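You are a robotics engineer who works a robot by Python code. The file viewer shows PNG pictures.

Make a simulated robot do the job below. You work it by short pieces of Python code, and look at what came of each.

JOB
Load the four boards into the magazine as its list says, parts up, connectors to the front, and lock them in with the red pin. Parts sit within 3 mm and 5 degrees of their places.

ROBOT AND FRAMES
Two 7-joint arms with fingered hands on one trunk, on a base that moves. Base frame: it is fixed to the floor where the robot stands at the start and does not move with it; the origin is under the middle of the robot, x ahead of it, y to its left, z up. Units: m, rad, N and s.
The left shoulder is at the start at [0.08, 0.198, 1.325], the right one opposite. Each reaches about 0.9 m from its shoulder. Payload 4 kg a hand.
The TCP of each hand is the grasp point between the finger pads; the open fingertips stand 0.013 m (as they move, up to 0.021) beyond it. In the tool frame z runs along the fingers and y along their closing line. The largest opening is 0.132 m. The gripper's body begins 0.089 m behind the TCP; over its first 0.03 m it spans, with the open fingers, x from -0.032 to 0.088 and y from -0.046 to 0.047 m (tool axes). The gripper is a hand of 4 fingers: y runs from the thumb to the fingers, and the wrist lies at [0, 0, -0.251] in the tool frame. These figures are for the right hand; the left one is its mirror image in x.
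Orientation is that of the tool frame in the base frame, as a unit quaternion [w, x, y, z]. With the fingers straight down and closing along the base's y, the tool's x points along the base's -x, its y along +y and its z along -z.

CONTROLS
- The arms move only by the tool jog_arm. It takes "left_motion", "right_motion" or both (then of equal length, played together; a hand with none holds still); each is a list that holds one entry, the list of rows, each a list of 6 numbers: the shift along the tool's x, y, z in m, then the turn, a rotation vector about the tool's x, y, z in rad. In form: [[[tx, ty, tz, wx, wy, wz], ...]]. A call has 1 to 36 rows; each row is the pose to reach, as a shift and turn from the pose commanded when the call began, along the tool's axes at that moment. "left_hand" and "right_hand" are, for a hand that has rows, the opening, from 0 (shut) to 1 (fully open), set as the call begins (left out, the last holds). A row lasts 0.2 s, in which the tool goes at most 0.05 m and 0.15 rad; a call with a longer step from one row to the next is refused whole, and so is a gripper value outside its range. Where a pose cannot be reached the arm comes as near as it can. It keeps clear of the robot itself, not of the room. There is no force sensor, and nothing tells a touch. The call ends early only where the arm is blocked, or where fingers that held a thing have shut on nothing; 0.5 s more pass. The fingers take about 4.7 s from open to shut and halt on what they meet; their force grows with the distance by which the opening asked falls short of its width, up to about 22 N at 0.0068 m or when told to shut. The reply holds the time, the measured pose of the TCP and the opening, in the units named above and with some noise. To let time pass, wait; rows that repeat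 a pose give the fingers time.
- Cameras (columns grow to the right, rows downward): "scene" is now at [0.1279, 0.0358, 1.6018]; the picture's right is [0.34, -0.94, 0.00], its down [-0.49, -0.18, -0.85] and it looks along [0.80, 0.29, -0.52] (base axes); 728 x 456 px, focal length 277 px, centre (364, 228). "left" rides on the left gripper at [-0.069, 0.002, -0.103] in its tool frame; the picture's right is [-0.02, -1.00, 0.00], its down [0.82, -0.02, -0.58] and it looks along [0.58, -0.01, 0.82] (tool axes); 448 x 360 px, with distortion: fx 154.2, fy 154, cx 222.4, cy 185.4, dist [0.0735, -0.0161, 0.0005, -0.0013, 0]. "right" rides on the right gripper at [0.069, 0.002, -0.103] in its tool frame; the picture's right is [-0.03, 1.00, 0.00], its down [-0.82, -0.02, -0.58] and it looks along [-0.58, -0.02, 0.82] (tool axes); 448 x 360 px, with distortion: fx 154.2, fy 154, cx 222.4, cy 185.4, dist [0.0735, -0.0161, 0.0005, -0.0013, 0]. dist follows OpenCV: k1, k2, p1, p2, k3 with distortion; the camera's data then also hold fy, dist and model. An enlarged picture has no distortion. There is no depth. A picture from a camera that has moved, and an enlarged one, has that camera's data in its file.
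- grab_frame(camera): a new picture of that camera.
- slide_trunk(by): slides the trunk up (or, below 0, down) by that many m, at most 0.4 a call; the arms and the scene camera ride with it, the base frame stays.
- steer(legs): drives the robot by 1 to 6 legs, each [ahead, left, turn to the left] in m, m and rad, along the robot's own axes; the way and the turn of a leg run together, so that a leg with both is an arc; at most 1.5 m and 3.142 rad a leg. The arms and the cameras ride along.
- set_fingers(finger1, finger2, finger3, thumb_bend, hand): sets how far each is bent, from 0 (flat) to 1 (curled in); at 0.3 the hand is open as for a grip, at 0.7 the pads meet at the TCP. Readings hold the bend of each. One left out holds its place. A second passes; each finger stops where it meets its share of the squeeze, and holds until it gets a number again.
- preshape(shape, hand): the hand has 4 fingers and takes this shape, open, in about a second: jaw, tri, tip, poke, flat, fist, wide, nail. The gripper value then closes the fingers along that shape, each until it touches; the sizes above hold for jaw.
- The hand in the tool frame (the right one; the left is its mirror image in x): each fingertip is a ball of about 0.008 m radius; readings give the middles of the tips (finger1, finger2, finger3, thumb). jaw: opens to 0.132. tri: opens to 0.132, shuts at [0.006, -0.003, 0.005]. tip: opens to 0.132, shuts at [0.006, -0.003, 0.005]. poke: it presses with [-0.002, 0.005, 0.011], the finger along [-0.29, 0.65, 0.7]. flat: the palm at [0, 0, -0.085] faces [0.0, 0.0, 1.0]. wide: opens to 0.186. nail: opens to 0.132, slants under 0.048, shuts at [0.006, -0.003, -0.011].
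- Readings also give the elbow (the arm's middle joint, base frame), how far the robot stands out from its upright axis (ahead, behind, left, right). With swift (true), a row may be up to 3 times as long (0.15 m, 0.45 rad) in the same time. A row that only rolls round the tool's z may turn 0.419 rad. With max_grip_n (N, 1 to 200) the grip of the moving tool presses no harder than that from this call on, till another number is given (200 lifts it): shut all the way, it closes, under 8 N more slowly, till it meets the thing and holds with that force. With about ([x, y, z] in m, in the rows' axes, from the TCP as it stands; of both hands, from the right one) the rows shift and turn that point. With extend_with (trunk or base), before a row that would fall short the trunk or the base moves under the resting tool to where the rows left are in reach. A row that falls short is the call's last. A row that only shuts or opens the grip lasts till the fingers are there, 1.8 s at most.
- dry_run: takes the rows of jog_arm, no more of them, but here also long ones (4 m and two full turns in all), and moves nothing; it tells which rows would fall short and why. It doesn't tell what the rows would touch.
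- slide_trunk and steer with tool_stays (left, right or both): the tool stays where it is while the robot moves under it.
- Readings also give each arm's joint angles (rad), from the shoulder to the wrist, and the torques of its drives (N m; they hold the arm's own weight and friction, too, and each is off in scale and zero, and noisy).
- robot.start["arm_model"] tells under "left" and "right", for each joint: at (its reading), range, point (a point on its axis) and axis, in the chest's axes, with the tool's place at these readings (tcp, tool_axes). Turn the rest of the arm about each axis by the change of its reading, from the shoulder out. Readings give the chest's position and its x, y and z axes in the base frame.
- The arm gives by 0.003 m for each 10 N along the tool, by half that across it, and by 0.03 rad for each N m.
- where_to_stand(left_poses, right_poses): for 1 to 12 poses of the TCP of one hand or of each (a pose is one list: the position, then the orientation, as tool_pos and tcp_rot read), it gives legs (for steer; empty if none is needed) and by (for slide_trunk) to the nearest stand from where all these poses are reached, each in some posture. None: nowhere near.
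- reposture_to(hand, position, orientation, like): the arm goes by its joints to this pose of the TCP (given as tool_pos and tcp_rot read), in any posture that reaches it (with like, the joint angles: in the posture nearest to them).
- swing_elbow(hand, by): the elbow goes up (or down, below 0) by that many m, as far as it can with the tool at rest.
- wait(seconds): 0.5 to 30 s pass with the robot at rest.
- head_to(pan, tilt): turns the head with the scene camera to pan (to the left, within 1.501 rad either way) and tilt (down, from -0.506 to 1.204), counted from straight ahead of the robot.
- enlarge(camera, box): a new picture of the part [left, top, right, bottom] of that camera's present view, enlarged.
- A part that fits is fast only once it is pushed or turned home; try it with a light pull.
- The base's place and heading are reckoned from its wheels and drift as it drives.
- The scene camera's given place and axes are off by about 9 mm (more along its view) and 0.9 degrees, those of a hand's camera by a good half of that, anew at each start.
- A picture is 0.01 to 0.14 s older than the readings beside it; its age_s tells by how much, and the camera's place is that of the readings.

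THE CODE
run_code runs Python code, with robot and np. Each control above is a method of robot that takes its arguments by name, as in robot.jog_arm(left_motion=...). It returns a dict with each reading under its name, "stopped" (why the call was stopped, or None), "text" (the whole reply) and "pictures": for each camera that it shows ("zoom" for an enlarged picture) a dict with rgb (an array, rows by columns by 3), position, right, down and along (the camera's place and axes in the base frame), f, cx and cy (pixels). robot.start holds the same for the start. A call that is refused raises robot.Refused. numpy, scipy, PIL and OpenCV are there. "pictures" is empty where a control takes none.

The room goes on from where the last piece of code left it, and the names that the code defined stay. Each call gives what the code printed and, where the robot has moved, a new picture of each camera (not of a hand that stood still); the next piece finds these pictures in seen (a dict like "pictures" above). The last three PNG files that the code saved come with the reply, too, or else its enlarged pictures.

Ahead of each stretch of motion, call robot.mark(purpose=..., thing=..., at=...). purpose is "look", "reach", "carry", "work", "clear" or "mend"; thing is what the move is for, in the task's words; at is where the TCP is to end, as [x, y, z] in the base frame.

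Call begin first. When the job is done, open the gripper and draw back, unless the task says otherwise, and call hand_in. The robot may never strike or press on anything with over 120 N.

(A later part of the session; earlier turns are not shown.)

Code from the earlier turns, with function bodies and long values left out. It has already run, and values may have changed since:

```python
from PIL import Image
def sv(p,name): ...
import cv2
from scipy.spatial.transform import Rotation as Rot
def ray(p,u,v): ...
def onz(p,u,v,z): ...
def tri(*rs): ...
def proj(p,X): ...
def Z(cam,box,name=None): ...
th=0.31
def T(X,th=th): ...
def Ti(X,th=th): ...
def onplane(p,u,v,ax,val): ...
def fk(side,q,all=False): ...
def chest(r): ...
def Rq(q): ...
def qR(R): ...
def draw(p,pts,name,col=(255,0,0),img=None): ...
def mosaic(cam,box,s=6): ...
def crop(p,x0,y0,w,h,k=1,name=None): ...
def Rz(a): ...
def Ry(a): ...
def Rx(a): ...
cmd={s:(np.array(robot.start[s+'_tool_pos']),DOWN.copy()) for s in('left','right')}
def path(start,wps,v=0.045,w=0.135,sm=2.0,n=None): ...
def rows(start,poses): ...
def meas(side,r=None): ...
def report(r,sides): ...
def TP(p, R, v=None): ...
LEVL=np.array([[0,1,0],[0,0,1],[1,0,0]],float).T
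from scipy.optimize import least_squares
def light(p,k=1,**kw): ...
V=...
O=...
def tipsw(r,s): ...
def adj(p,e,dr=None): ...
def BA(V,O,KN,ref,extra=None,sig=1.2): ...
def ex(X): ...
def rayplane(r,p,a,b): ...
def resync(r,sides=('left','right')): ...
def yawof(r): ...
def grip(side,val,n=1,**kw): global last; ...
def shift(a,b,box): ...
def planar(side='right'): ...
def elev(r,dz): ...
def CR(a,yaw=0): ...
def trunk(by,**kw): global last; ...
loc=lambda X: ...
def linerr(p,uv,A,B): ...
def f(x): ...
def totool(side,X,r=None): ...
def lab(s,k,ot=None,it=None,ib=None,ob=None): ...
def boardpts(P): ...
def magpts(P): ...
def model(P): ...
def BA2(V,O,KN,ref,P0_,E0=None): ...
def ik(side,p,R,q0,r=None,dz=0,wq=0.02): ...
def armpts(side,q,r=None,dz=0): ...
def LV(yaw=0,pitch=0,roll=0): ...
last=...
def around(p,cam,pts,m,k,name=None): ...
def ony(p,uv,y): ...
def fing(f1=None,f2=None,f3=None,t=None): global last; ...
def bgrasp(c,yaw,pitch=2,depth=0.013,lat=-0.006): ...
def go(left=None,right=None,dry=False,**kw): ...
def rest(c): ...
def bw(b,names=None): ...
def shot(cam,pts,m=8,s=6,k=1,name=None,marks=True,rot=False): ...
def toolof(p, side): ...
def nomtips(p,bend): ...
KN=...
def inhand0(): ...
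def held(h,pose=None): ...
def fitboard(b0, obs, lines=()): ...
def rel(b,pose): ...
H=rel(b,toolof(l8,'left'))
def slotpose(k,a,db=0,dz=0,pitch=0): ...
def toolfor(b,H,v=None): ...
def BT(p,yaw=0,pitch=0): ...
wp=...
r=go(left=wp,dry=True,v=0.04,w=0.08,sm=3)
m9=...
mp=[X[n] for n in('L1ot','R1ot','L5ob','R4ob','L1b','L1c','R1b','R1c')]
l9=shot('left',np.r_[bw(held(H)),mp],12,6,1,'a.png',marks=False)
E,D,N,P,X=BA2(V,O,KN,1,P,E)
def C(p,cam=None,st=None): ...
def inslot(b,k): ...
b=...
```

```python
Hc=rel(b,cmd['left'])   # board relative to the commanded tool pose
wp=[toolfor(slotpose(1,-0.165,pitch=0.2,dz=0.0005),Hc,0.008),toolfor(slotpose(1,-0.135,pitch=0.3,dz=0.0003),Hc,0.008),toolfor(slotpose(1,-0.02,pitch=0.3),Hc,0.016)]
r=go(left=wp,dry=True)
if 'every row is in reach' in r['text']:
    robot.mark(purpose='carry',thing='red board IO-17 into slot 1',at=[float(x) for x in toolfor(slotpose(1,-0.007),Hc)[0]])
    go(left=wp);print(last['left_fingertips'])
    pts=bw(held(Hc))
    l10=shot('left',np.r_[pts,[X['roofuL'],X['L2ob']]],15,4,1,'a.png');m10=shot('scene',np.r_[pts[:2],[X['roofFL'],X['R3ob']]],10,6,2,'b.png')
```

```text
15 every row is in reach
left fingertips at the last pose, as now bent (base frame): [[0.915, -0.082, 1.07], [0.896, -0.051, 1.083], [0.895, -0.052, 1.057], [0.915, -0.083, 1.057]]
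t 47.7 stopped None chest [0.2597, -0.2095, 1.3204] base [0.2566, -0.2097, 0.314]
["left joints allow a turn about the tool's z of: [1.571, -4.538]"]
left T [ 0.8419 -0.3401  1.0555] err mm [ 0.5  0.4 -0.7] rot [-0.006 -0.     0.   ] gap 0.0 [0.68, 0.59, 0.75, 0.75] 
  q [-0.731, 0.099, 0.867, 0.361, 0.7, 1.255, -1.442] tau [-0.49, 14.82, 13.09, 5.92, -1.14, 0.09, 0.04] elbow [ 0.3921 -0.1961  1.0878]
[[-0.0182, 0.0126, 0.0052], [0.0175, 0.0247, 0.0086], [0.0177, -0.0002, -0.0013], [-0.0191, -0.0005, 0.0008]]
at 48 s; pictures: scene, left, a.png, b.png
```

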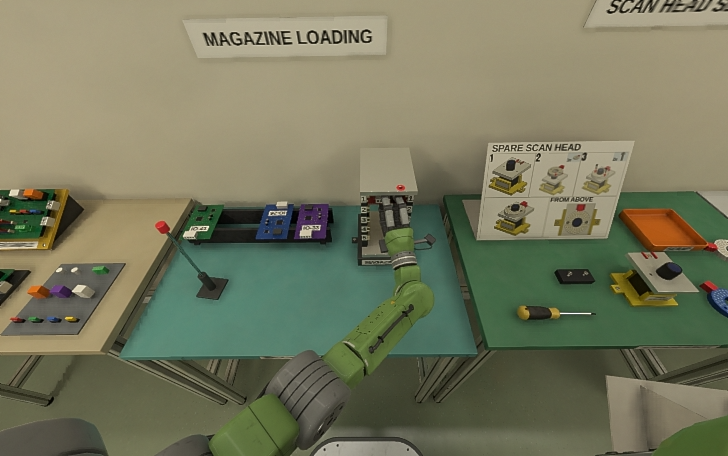

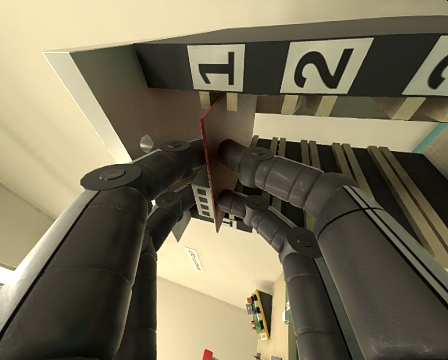

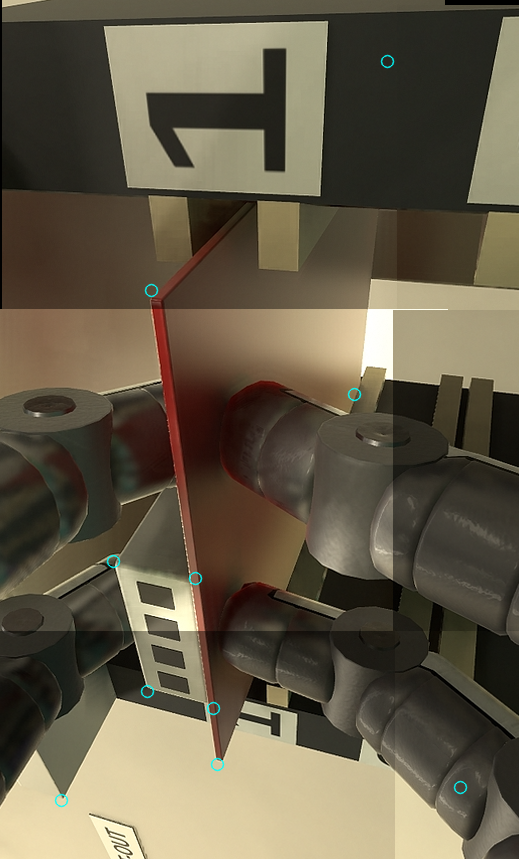

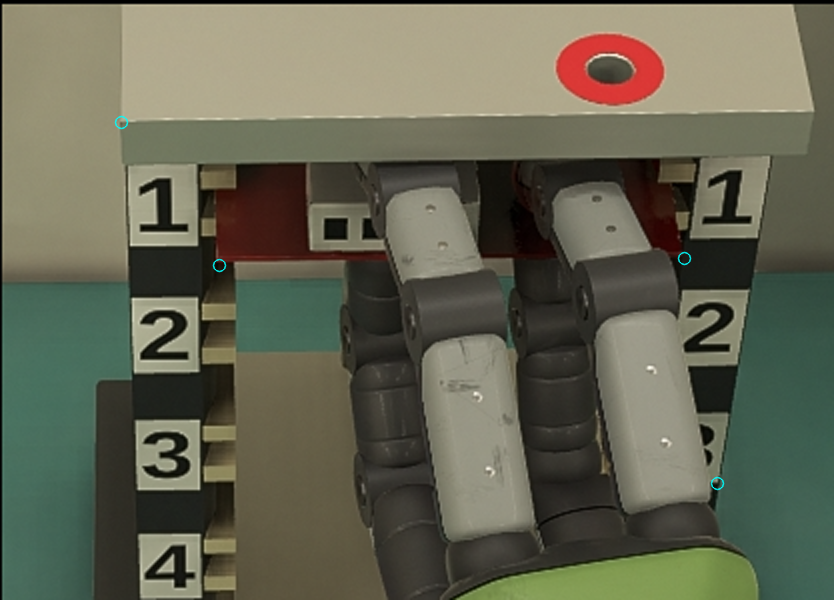

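```python
def snap(k,name=None):
    s=slotpose(k,0);uv=proj(C(robot.grab_frame(camera='scene')['pictures']['scene'],'scene'),s[0])[0]
    m=Z('scene',[uv[0]-36,uv[1]-20,uv[0]+36,uv[1]+25]);l=Z('left',[150,40,350,240])
    im=np.hstack([m['rgb'],cv2.resize(l['rgb'],(570,456))])
    if name: Image.fromarray(im).save(name)
    return m,l,im
s0=snap(1)
robot.mark(purpose='work',thing='press the red board home in slot 1',at=[float(x) for x in toolfor(slotpose(1,-0.001),Hc)[0]])
go(left=[toolfor(slotpose(1,-0.001,pitch=0.3),Hc,0.006)]);print(last['left_fingertips'])
s1=snap(1);Image.fromarray(np.vstack([s0[2],s1[2]])).save('a.png')
```

```text
t 49.3 stopped None chest [0.2587, -0.2099, 1.3187] base [0.2566, -0.2096, 0.314]
["left joints allow a turn about the tool's z of: [1.571, -4.538]"]
left T [ 0.8594 -0.3395  1.0592] err mm [-1.   0.8  3. ] rot [-0.01  -0.005  0.003] gap 0.0 [0.7, 0.61, 0.71, 0.71] 
  q [-0.707, 0.188, 0.796, 0.328, 0.682, 1.243, -1.403] tau [0.18, 14.09, 10.4, 4.3, -0.04, -0.36, 0.0] elbow [ 0.4093 -0.1984  1.0959]
[[-0.0183, 0.0082, 0.0038], [0.0177, 0.0221, 0.0073], [0.0182, -0.0058, 0.0027], [-0.018, -0.0051, 0.0038]]
at 49 s; pictures: scene, left, a.png
```

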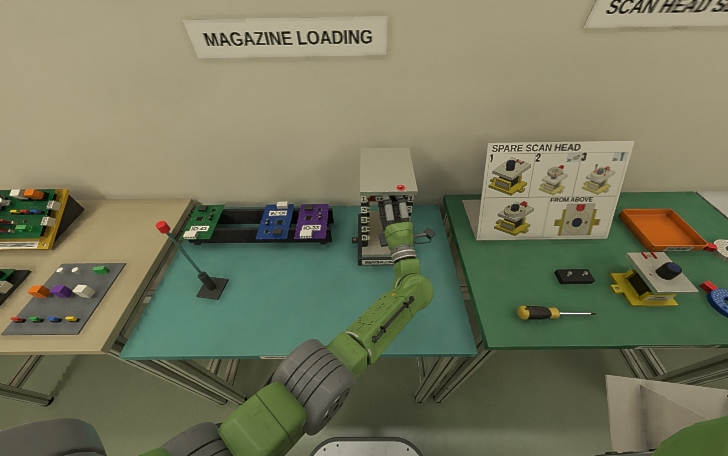

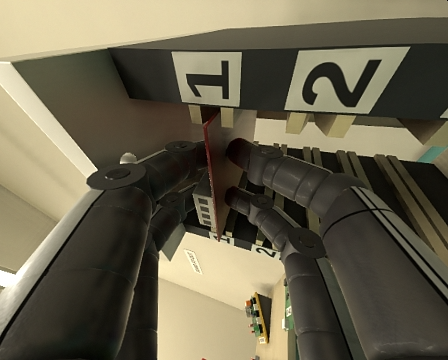

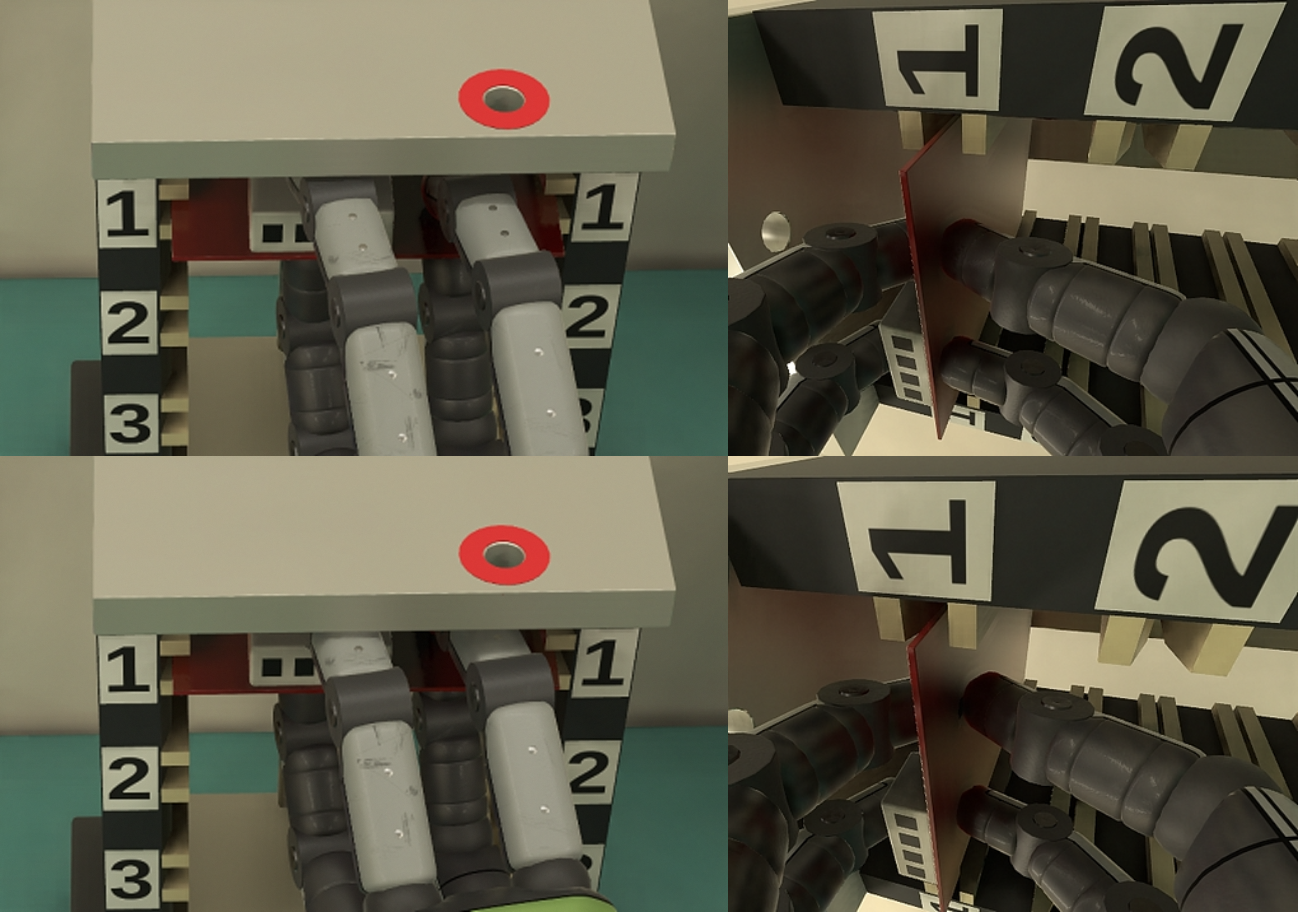

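```python
pts=np.r_[bw(slotpose(1,-0.01)),[X['R1ot'],X['R2ob'],X['L2ob']]]
l11=shot('left',pts,8,6,1,'a.png',marks=False)
m11=crop(s1[0],80,120,600,220,2.4,'b.png')
```

```text
at 49 s; pictures: a.png, b.png
```

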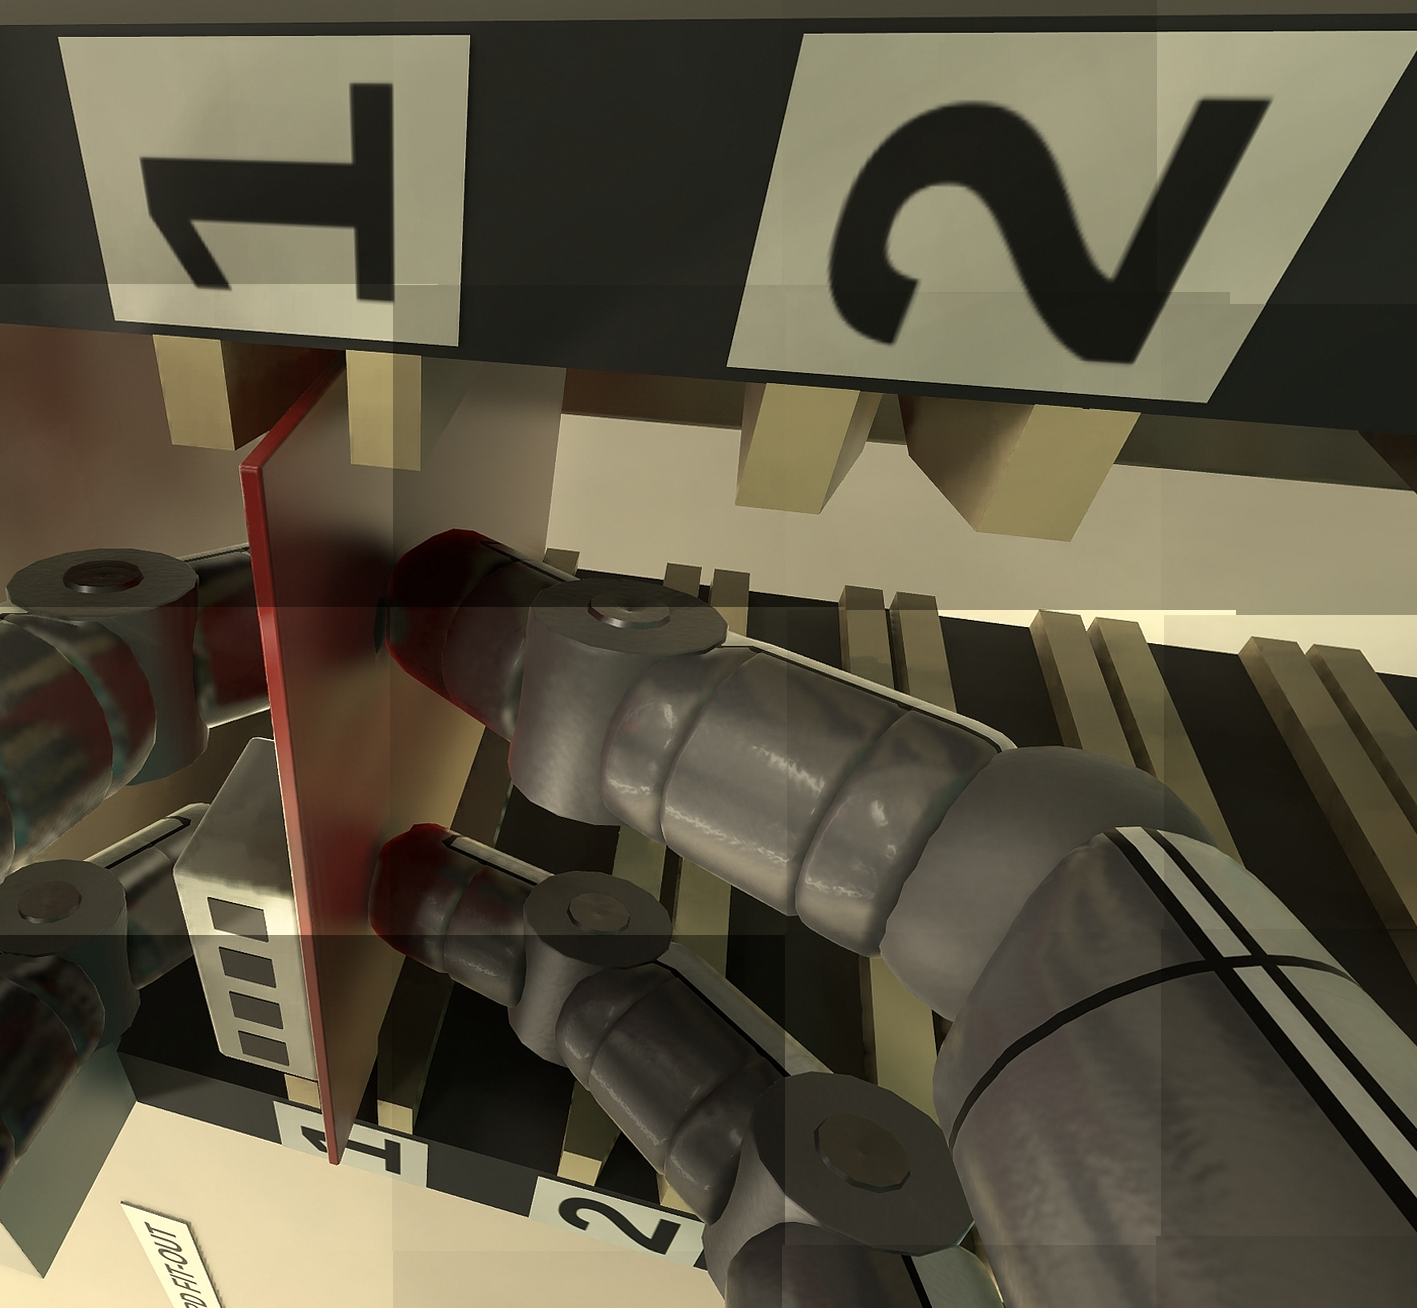

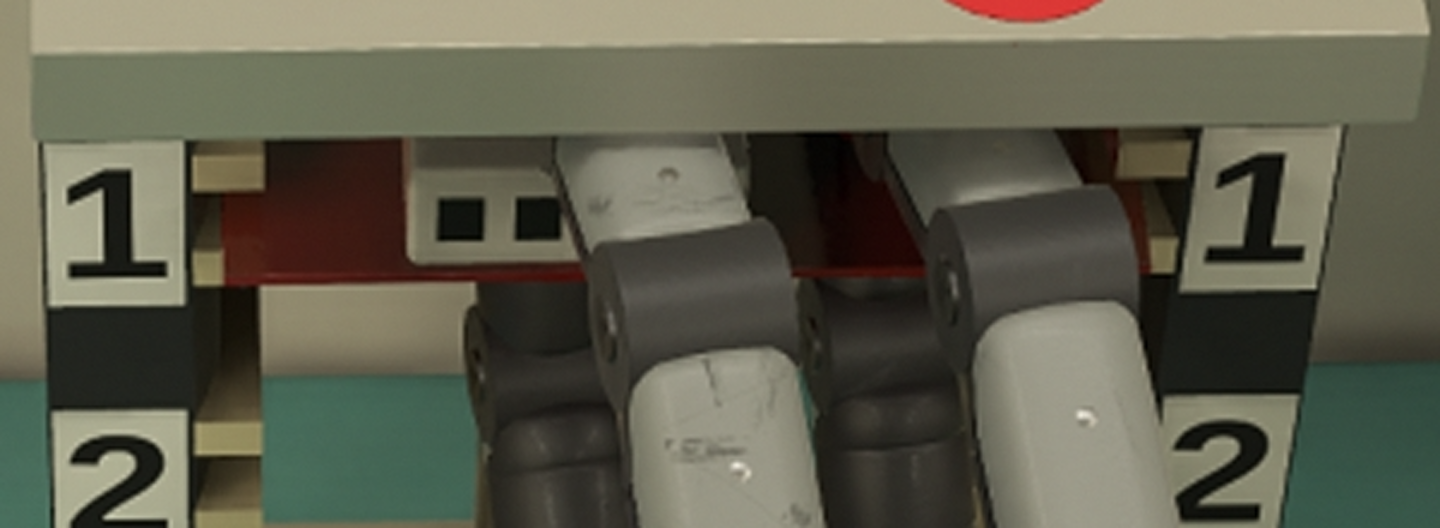

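```python
def pnp(p,cam,o,sig=1.5):
    Xs=np.array([X[n] for n in o]);uv=np.array(list(o.values()))
    f=lambda x:np.r_[((proj(adj(p,E[cam]+x),Xs)-uv)/sig).ravel(),x/PNP_SD]
    s=least_squares(f,np.zeros(6),x_scale=0.01,loss='soft_l1',f_scale=2);p['N']=s.x;print('pnp',(s.x*1e3).round(1),'rms',np.sqrt((s.fun[:-6]**2).mean()).round(2))
PNP_SD=np.array([.0015,.0015,.0015,.002,.002,.002])
pnp(l11,'left',{**lab('R',1,(58,37),(115,320),(458,346),(470,35)),**lab('R',2,(804,33),(727,366),(1207,403)),**lab('L',1,(283,1142),(274,1100),(428,1145),(426,1187)),**lab('L',2,(529,1217),(538,1177)),**dict(R1a=(172,444),R1b=(234,450),R1c=(351,463),R1d=(420,471),R2a=(736,505),R2b=(819,514),R2c=(975,531),R2d=(1070,542),L1c=(378,1101),L1d=(412,1110),L2a=(565,1152),L2b=(604,1162),roofuL=(43,1277))},2)
pnp(m11,'scene',{**lab('L',1,None,None,(186,304),(49,306)),**lab('L',2,(53,411),(188,409)),**lab('R',1,None,None,(1179,293),(1319,290)),**lab('R',2,(1302,394),(1165,398)),**dict(roofFL=(32,55),roofFR=(1428,34))},3)
b=fitboard(slotpose(1,-0.01),[(l11,'left',dict(FR=(240,465),FRu=(262,468),FL=(329,1162),FLu=(339,1164)),1.5),(m11,'scene',dict(FL=(222,277),FR=(1150,263)),3)]);inslot(b,1)
s=slotpose(1,0);o,d=ray(C(l11,'left'),562,413);o=(o-s[0])@s[1];d=d@s[1]
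for a in (0.148,0.15,0.152,0.154): print(a,o+d*(a-o[0])/d[0])
```

```text
pnp [-0.9 -0.2  1.1 -0.4 -2.6  1.1] rms 1.04
pnp [ 0.3  0.   0.1 -0.1 -0.7 -0.3] rms 0.5
res [-0.3  0.1  0.3 -0.1 -0.3 -0.4  0.3  0.5  0.1 -0.1 -0.1 -0.  -0.2 -0.1 -0.1]
board T [ 0.8407 -0.3341  1.0625] ypr deg [ 0.85  0.86 -0.  ] corners [array([ 0.8399, -0.2841,  1.0625]), array([ 0.8414, -0.3841,  1.0625]), array([ 0.9999, -0.2817,  1.0601]), array([ 1.0014, -0.3817,  1.0601])]
corners vs slot mm (in,left,up) FL,FR,BL,BR [[-8.4, 50.8, -0.8], [-8.2, -49.2, -0.8], [151.6, 51.1, -3.2], [151.8, -48.9, -3.2]] ypr [ 0.11  0.86 -0.  ]
0.148 [ 0.148   0.0095 -0.0029]
0.15 [ 0.15    0.0103 -0.0026]
0.152 [ 0.152   0.0111 -0.0024]
0.154 [ 0.154   0.0119 -0.0022]
at 49 s; pictures: none, as the robot has not moved
```

```python
HOME=-0.0083
robot.mark(purpose='clear',thing='red board IO-17',at=[float(x) for x in Ti([0.77,-0.33,1.05])])
fing(.635,.555,.645,.645)
s2=snap(1,'a.png');Z('left',[150,150,260,240],'b.png');
```

```text
t 50.2 stopped None chest [0.2605, -0.209, 1.3207] base [0.2567, -0.2096, 0.314]
left T [ 0.8628 -0.3381  1.054 ] err mm [ 2.4  2.2 -2.2] rot [-0.009  0.001 -0.001] gap 0.0233 [0.63, 0.56, 0.64, 0.63] 
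  q [-0.703, 0.19, 0.791, 0.326, 0.681, 1.241, -1.398] tau [-1.39, 18.82, 15.92, 7.7, -2.71, 0.35, -0.03] elbow [ 0.4055 -0.1999  1.091 ]
  tips [[-0.018, 0.021, 0.0032], [0.0186, 0.0307, 0.0087], [0.0177, -0.0169, 0.0044], [-0.0186, -0.0178, 0.0049]]
at 50 s; pictures: scene, left, a.png, b.png
```

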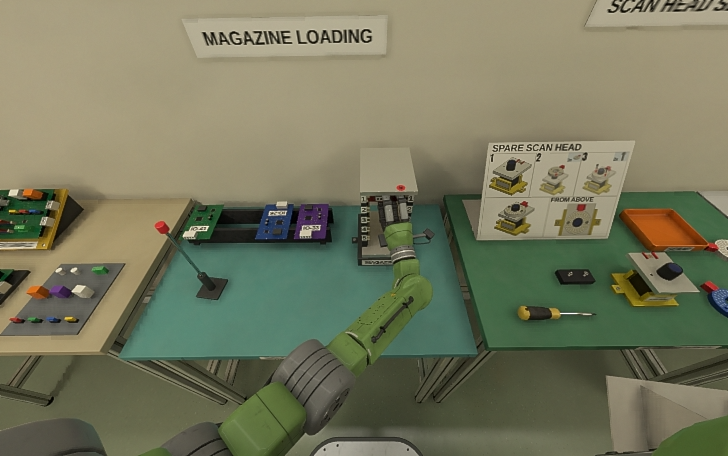

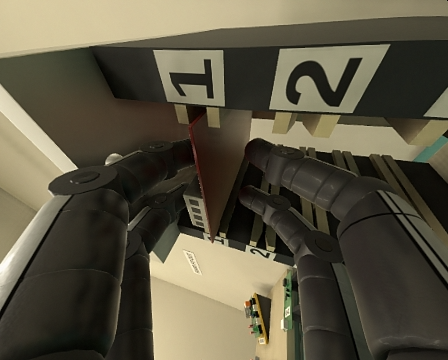

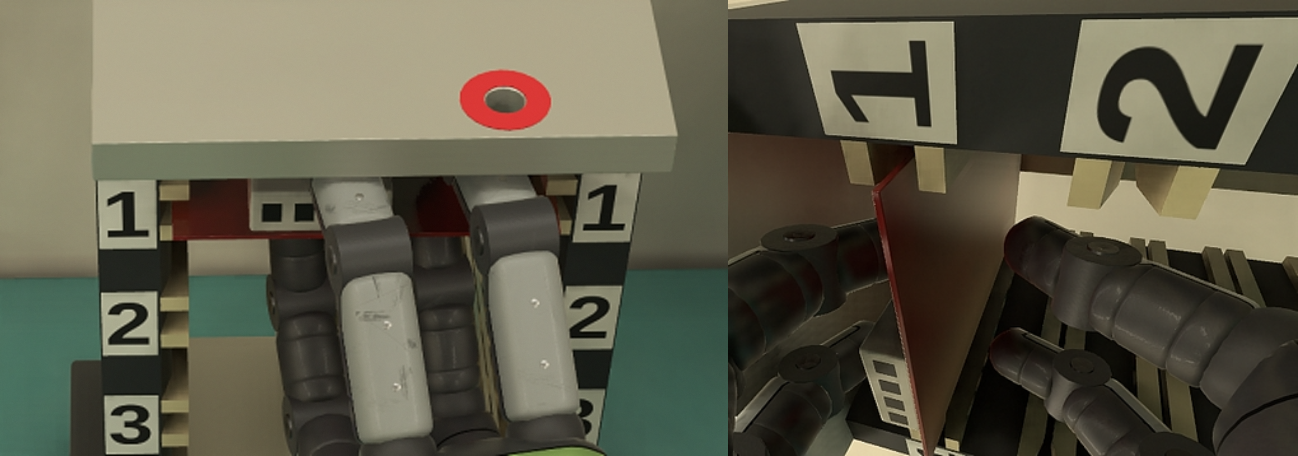

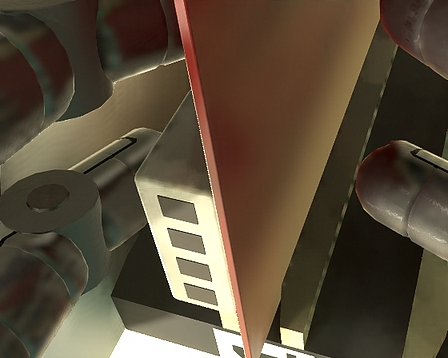

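```python
Hred=Hc
gp,gR=bgrasp('u',14);gp=gp+[0,0,0.0015];pre_=gp-gR@[0,0,0.03]
c=cmd['left'];ua=Ti([1,0,0])
wp=[(c[0]-0.035*ua,c[1],0.015),(c[0]-0.075*ua,c[1]),TP([0.775,-0.21,0.97],LV(14,-6)),TP([0.80,-0.13,0.888],gR),TP(pre_-gR@[0,0,0.015],gR),TP(pre_,gR,0.015)]
r=go(left=wp,dry=True,v=0.04)
if 'every row is in reach' in r['text']:
    robot.mark(purpose='reach',thing='purple board IO-33',at=[float(x) for x in Ti(gp)])
    go(left=wp,v=0.04);print(last['left_fingertips'])
    pts=bw(rest('u'))
    l12=shot('left',np.r_[pts,tipsw(last,'left')],12,6,1,'a.png')
    s3=snap(1);cr=Z('right',[160,110,290,215])
    Image.fromarray(np.hstack([s3[0]['rgb'],cv2.resize(cr['rgb'],(570,456))])).save('b.png')
    print(T(toolof(l12,'left')[0]),pre_)
```

```text
15 every row is in reach
left fingertips at the last pose, as now bent (base frame): [[0.858, 0.141, 0.892], [0.842, 0.174, 0.903], [0.839, 0.171, 0.855], [0.858, 0.141, 0.854]]
t 53.7 stopped None chest [0.2572, -0.2076, 1.3197] base [0.2566, -0.2097, 0.314]
["left joints allow a turn about the tool's z of: [2.094, -4.363]"]
left T [ 0.8514 -0.1103  0.8729] err mm [0.2 1.1 0.1] rot [-0.001 -0.006  0.001] gap 0.0226 [0.63, 0.55, 0.64, 0.64] 
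  q [-0.281, -0.178, 0.84, 0.461, 0.778, 0.777, -1.044] tau [-1.04, 9.87, 10.45, 5.27, -0.5, 0.28, 0.0] elbow [ 0.3588 -0.1063  1.0416]
[[-0.0178, 0.0195, 0.0054], [0.0181, 0.0337, 0.005], [0.0177, -0.0169, 0.0044], [-0.0186, -0.0178, 0.0049]]
[ 0.8515 -0.1115  0.8712] [ 0.8512 -0.1114  0.8728]
at 54 s; pictures: scene, left, a.png, b.png
```

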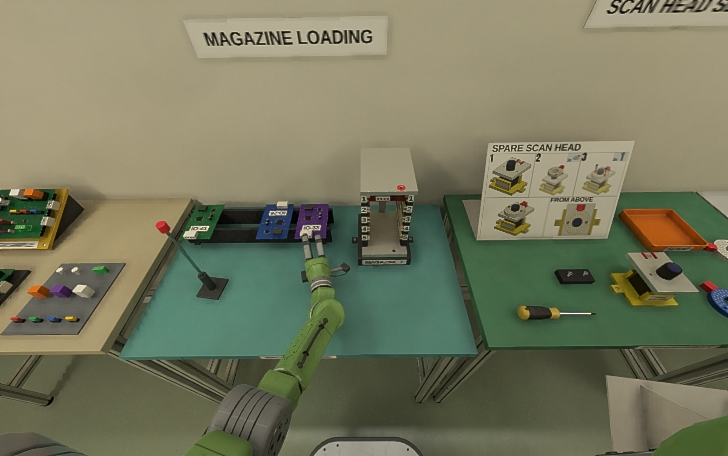

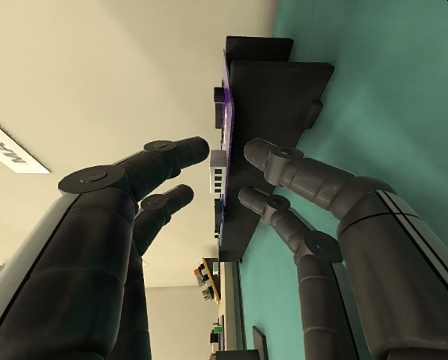

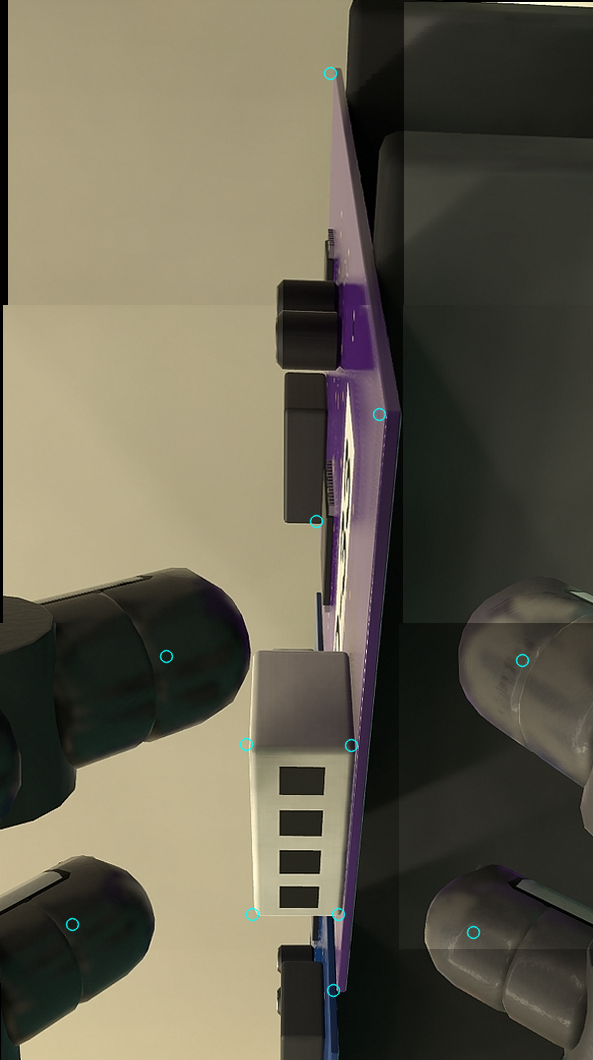

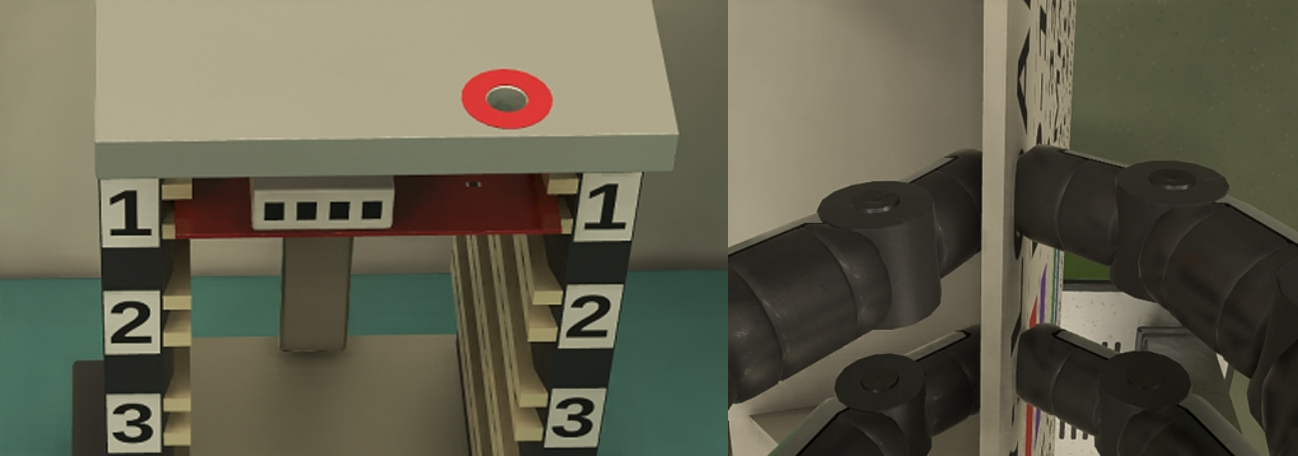

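```python
go(left=[TP(gp+[0.001,0,-0.001],gR)],v=0.015)
fing(.735,.65,.715,.715)
a2=Z('left',[165,40,285,240],'a.png')
```

```text
t 55.2 stopped None chest [0.2576, -0.2075, 1.3197] base [0.2566, -0.2097, 0.314]
["left joints allow a turn about the tool's z of: [2.094, -4.189]"]
left T [ 0.8819 -0.1023  0.8705] err mm [ 0.8  1.2 -0.3] rot [ 0.001 -0.004  0.   ] gap 0.0226 [0.63, 0.55, 0.64, 0.64] 
  q [-0.239, -0.019, 0.719, 0.407, 0.719, 0.752, -0.977] tau [-0.84, 12.08, 10.42, 4.71, -0.54, 0.46, 0.06] elbow [ 0.3906 -0.1065  1.0508]
t 56.4 stopped None chest [0.2572, -0.2077, 1.3198] base [0.2566, -0.2097, 0.314]
left T [ 0.8815 -0.1024  0.8709] err mm [0.4 1.1 0.1] rot [ 0.001 -0.004  0.   ] gap 0.0 [0.72, 0.63, 0.69, 0.7] 
  q [-0.239, -0.021, 0.719, 0.407, 0.721, 0.754, -0.979] tau [-0.87, 11.15, 9.95, 4.51, -0.41, 0.23, 0.06] elbow [ 0.3906 -0.1065  1.0508]
  tips [[-0.018, 0.0052, 0.0036], [0.0175, 0.0182, 0.0061], [0.0185, -0.0091, 0.0045], [-0.0179, -0.0075, 0.0059]]
at 56 s; pictures: scene, left, a.png
```

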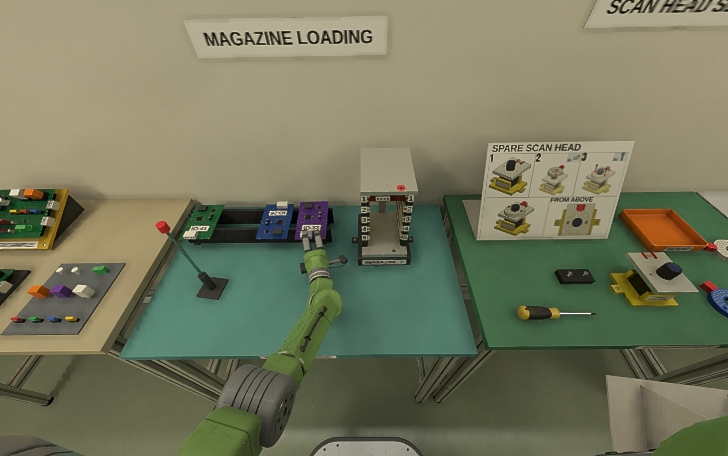

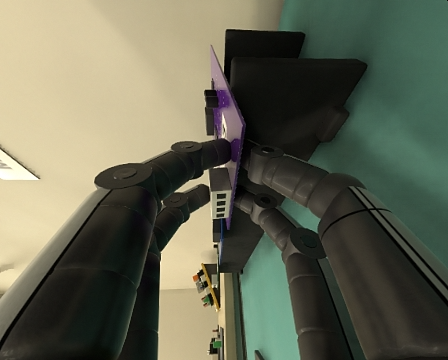

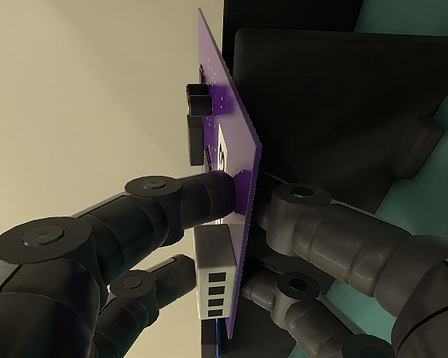

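```python
Hg=(Hred[0]+[0,-0.007,0],Rx(np.radians(-3))@Hred[1])
wp=[TP(gp+[-0.01,0,0.05],Rz(P['u_y'])@LV(14,-7)),toolfor(BT([0.80,-0.12,0.965]),Hg),toolfor(BT([0.665,-0.19,1.015]),Hg),toolfor(slotpose(2,-0.19,0.03),Hg),toolfor(slotpose(2,-0.182),Hg,0.02)]
r=go(left=wp,dry=True,v=0.04,w=0.08,sm=3)
if 'every row is in reach' in r['text']:
    robot.mark(purpose='carry',thing='purple board IO-33 to slot 2',at=[float(x) for x in toolfor(slotpose(2,HOME),Hg)[0]])
    go(left=wp,v=0.04,w=0.08,sm=3);print(last['left_fingertips'])
    pts=np.r_[bw(held(Hg)),[X[n] for n in('R1ot','R3ob','L4ob','R2b','R2c')]]
    l13=shot('left',pts,14,6,1,'a.png');m13=shot('scene',np.r_[bw(held(Hg))[:4],[X['roofFL'],X['roofFR']]],8,6,1.6,'b.png')
```

```text
16 every row is in reach
left fingertips at the last pose, as now bent (base frame): [[0.76, -0.135, 1.028], [0.742, -0.104, 1.042], [0.747, -0.1, 1.015], [0.765, -0.131, 1.016]]
t 59.9 stopped None chest [0.2586, -0.2089, 1.3197] base [0.2566, -0.2097, 0.314]
["left joints allow a turn about the tool's z of: [1.396, -4.887]"]
left T [ 0.6761 -0.3442  1.0231] err mm [-1.1 -0.9  0.8] rot [-0.002 -0.     0.001] gap 0.0 [0.72, 0.64, 0.7, 0.7] 
  q [-1.056, -0.384, 1.025, 0.733, 0.771, 1.573, -1.759] tau [-0.85, 8.1, 11.14, 5.56, -1.32, -0.35, 0.02] elbow [ 0.292  -0.1352  1.0507]
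[[-0.018, 0.0052, 0.0036], [0.0175, 0.0182, 0.0061], [0.0175, -0.0083, 0.0054], [-0.0184, -0.0084, 0.0048]]
at 60 s; pictures: scene, left, a.png, b.png
```

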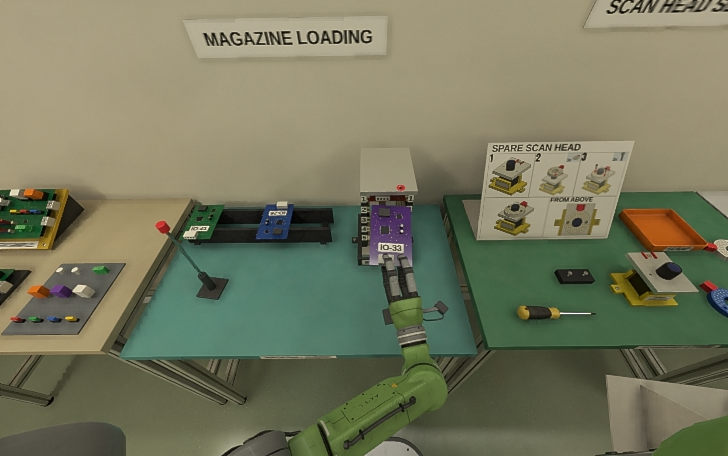

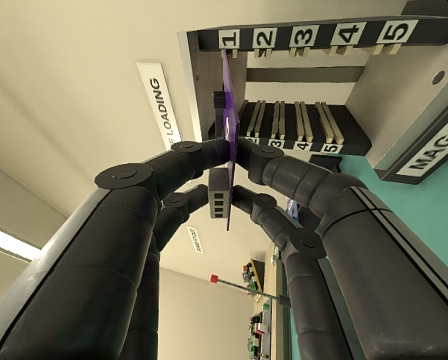

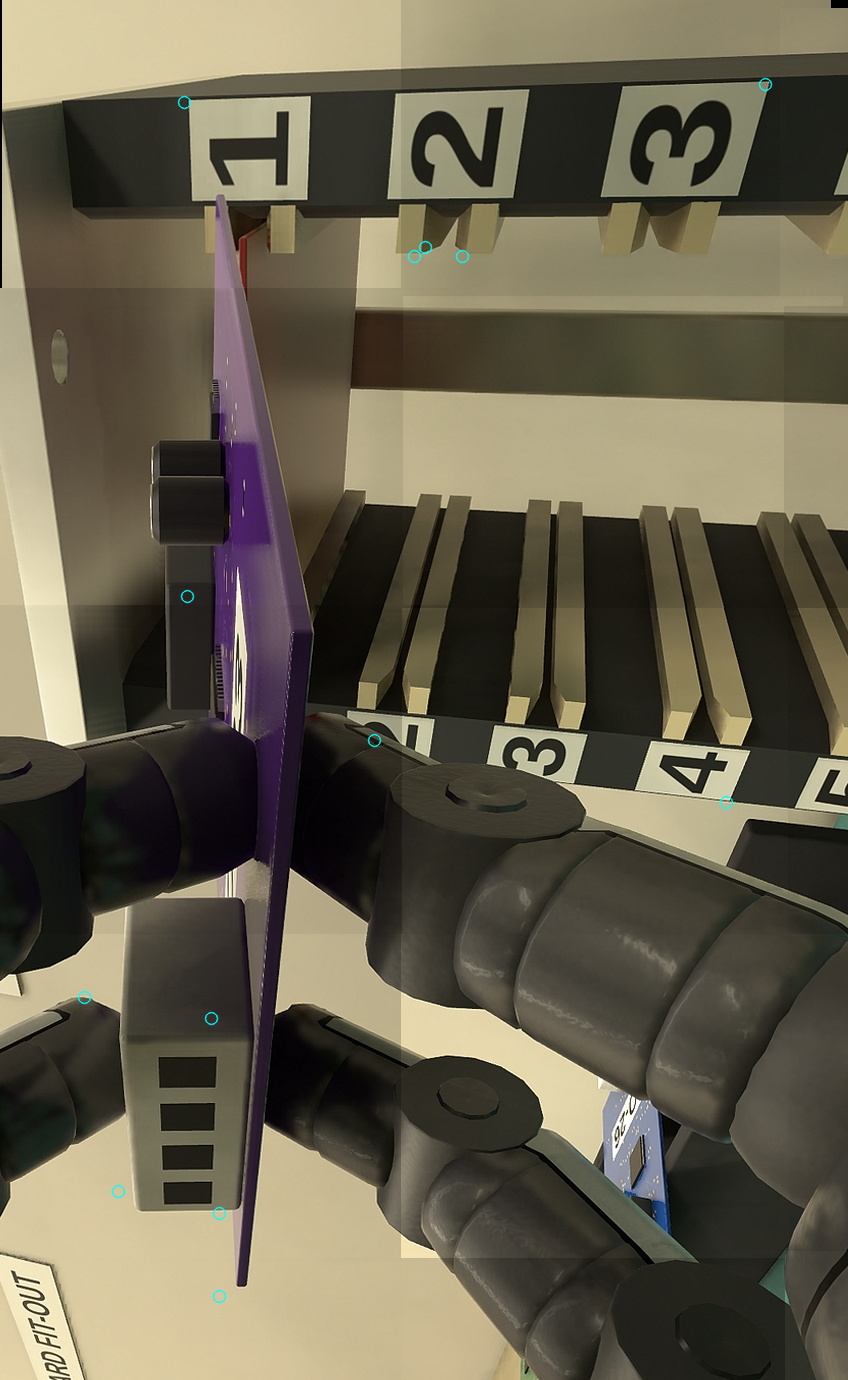

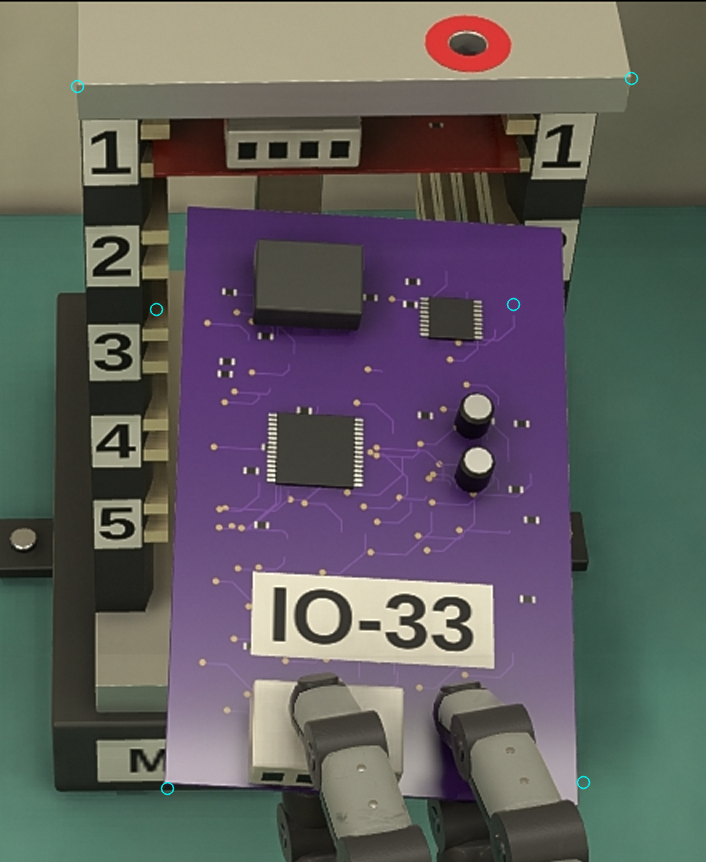

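```python
pnp(l13,'left',{**lab('R',1,(189,100),(191,200),(307,200),(311,96)),**lab('R',2,(396,93),(388,199),(513,198),(529,89)),**lab('R',3,(622,86),(601,197),(739,195),(767,81)),**lab('L',2,None,None,(434,718)),**lab('L',3,None,(494,724),(586,734),(577,782)),**lab('L',4,(637,790),(651,741),(750,752),(731,802))})
pnp(m13,'scene',{**lab('L',1,None,None,(138,185),(84,186)),**lab('L',2,(85,228),(139,227),(140,287),(87,288)),**lab('L',3,(88,327),(141,326),(142,381),(90,382)),**lab('L',4,(91,417),(143,416),(143,467),(93,468)),**lab('L',5,(94,501),(143,500),(144,549),(96,550)),**lab('R',1,None,None,(533,179),(589,178)),**dict(roofFL=(77,85),roofFR=(631,76))})
b=fitboard(held(Hg),[(l13,'left',dict(FR=(294,631),FRu=(313,630),FL=(237,1286),BR=(216,194),BRu=(224,194)),1.5),(m13,'scene',dict(BL=(188,207),BR=(562,227),FL=(165,782),FR=(578,802)),1.5)])
inslot(b,2);Hc=rel(b,cmd['left'])
print('tips in board',[b[1].T@(t-b[0]) for t in tipsw(last,'left')])
q=toolfor(slotpose(2,HOME),Hc);print(T(q[0]),Rot.from_matrix(Rz(-th)@q[1]@LEVL.T).as_euler('ZYX',degrees=True))
```

```text
pnp [-0.6  0.4 -0.1  0.1 -1.2  0.2] rms 0.67
pnp [ 0.5 -0.2  1.   0.  -1.2  1.7] rms 0.61
res [-1.7 -0.5  1.4  0.2  0.3 -0.  -0.1  0.3  0.5  0.4  0.3 -1.1  0.2 -0.2 -0.3 -0.3 -0.1  1.7  1.   0.3 -0.2]
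board T [ 0.6669 -0.3361  1.0188] ypr deg [ -2.75 -16.37   3.44] corners [array([ 0.6684, -0.2863,  1.0216]), array([ 0.6653, -0.386 ,  1.0159]), array([ 0.8218, -0.2936,  1.0667]), array([ 0.8187, -0.3934,  1.061 ])]
corners vs slot mm (in,left,up) FL,FR,BL,BR [[-179.9, 50.9, -1.4], [-184.3, -48.8, -7.1], [-26.7, 41.5, 43.7], [-31.1, -58.2, 38.0]] ypr [ -3.5  -16.37   3.44]
tips in board [array([ 0.0183, -0.0242,  0.0066]), array([0.0128, 0.0107, 0.0203]), array([ 0.0114,  0.0109, -0.0061]), array([ 0.0192, -0.0241, -0.007 ])]
[ 0.8521 -0.3413  1.0238] [14.1174  1.3858  1.4091]
at 60 s; pictures: none, as the robot has not moved
```

```python
go(left=[toolfor(slotpose(2,-0.172),Hc)],v=0.02,w=0.07)
pts=np.r_[bw(held(Hc)),[X[n] for n in('R1ot','R3ob','L4ob','R2b','R2c')]]
l14=shot('left',pts,10,6,1,'a.png');m14=shot('scene',np.r_[bw(held(Hc))[:4],[X['roofFL'],X['roofFR']]],8,6,1.6,'b.png')
```

```text
t 61.8 stopped None chest [0.2583, -0.2087, 1.3251] base [0.2566, -0.2097, 0.314]
["left joints allow a turn about the tool's z of: [1.222, -5.236]"]
left T [ 0.6894 -0.3417  1.0238] err mm [1.  1.7 0. ] rot [-0.005 -0.004  0.003] gap 0.0 [0.72, 0.64, 0.7, 0.7] 
  q [-1.059, -0.438, 1.199, 0.778, 1.127, 1.552, -2.016] tau [-1.1, 8.63, 11.9, 5.33, -1.42, -0.5, 0.02] elbow [ 0.2948 -0.1371  1.0764]
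at 62 s; pictures: scene, left, a.png, b.png
```

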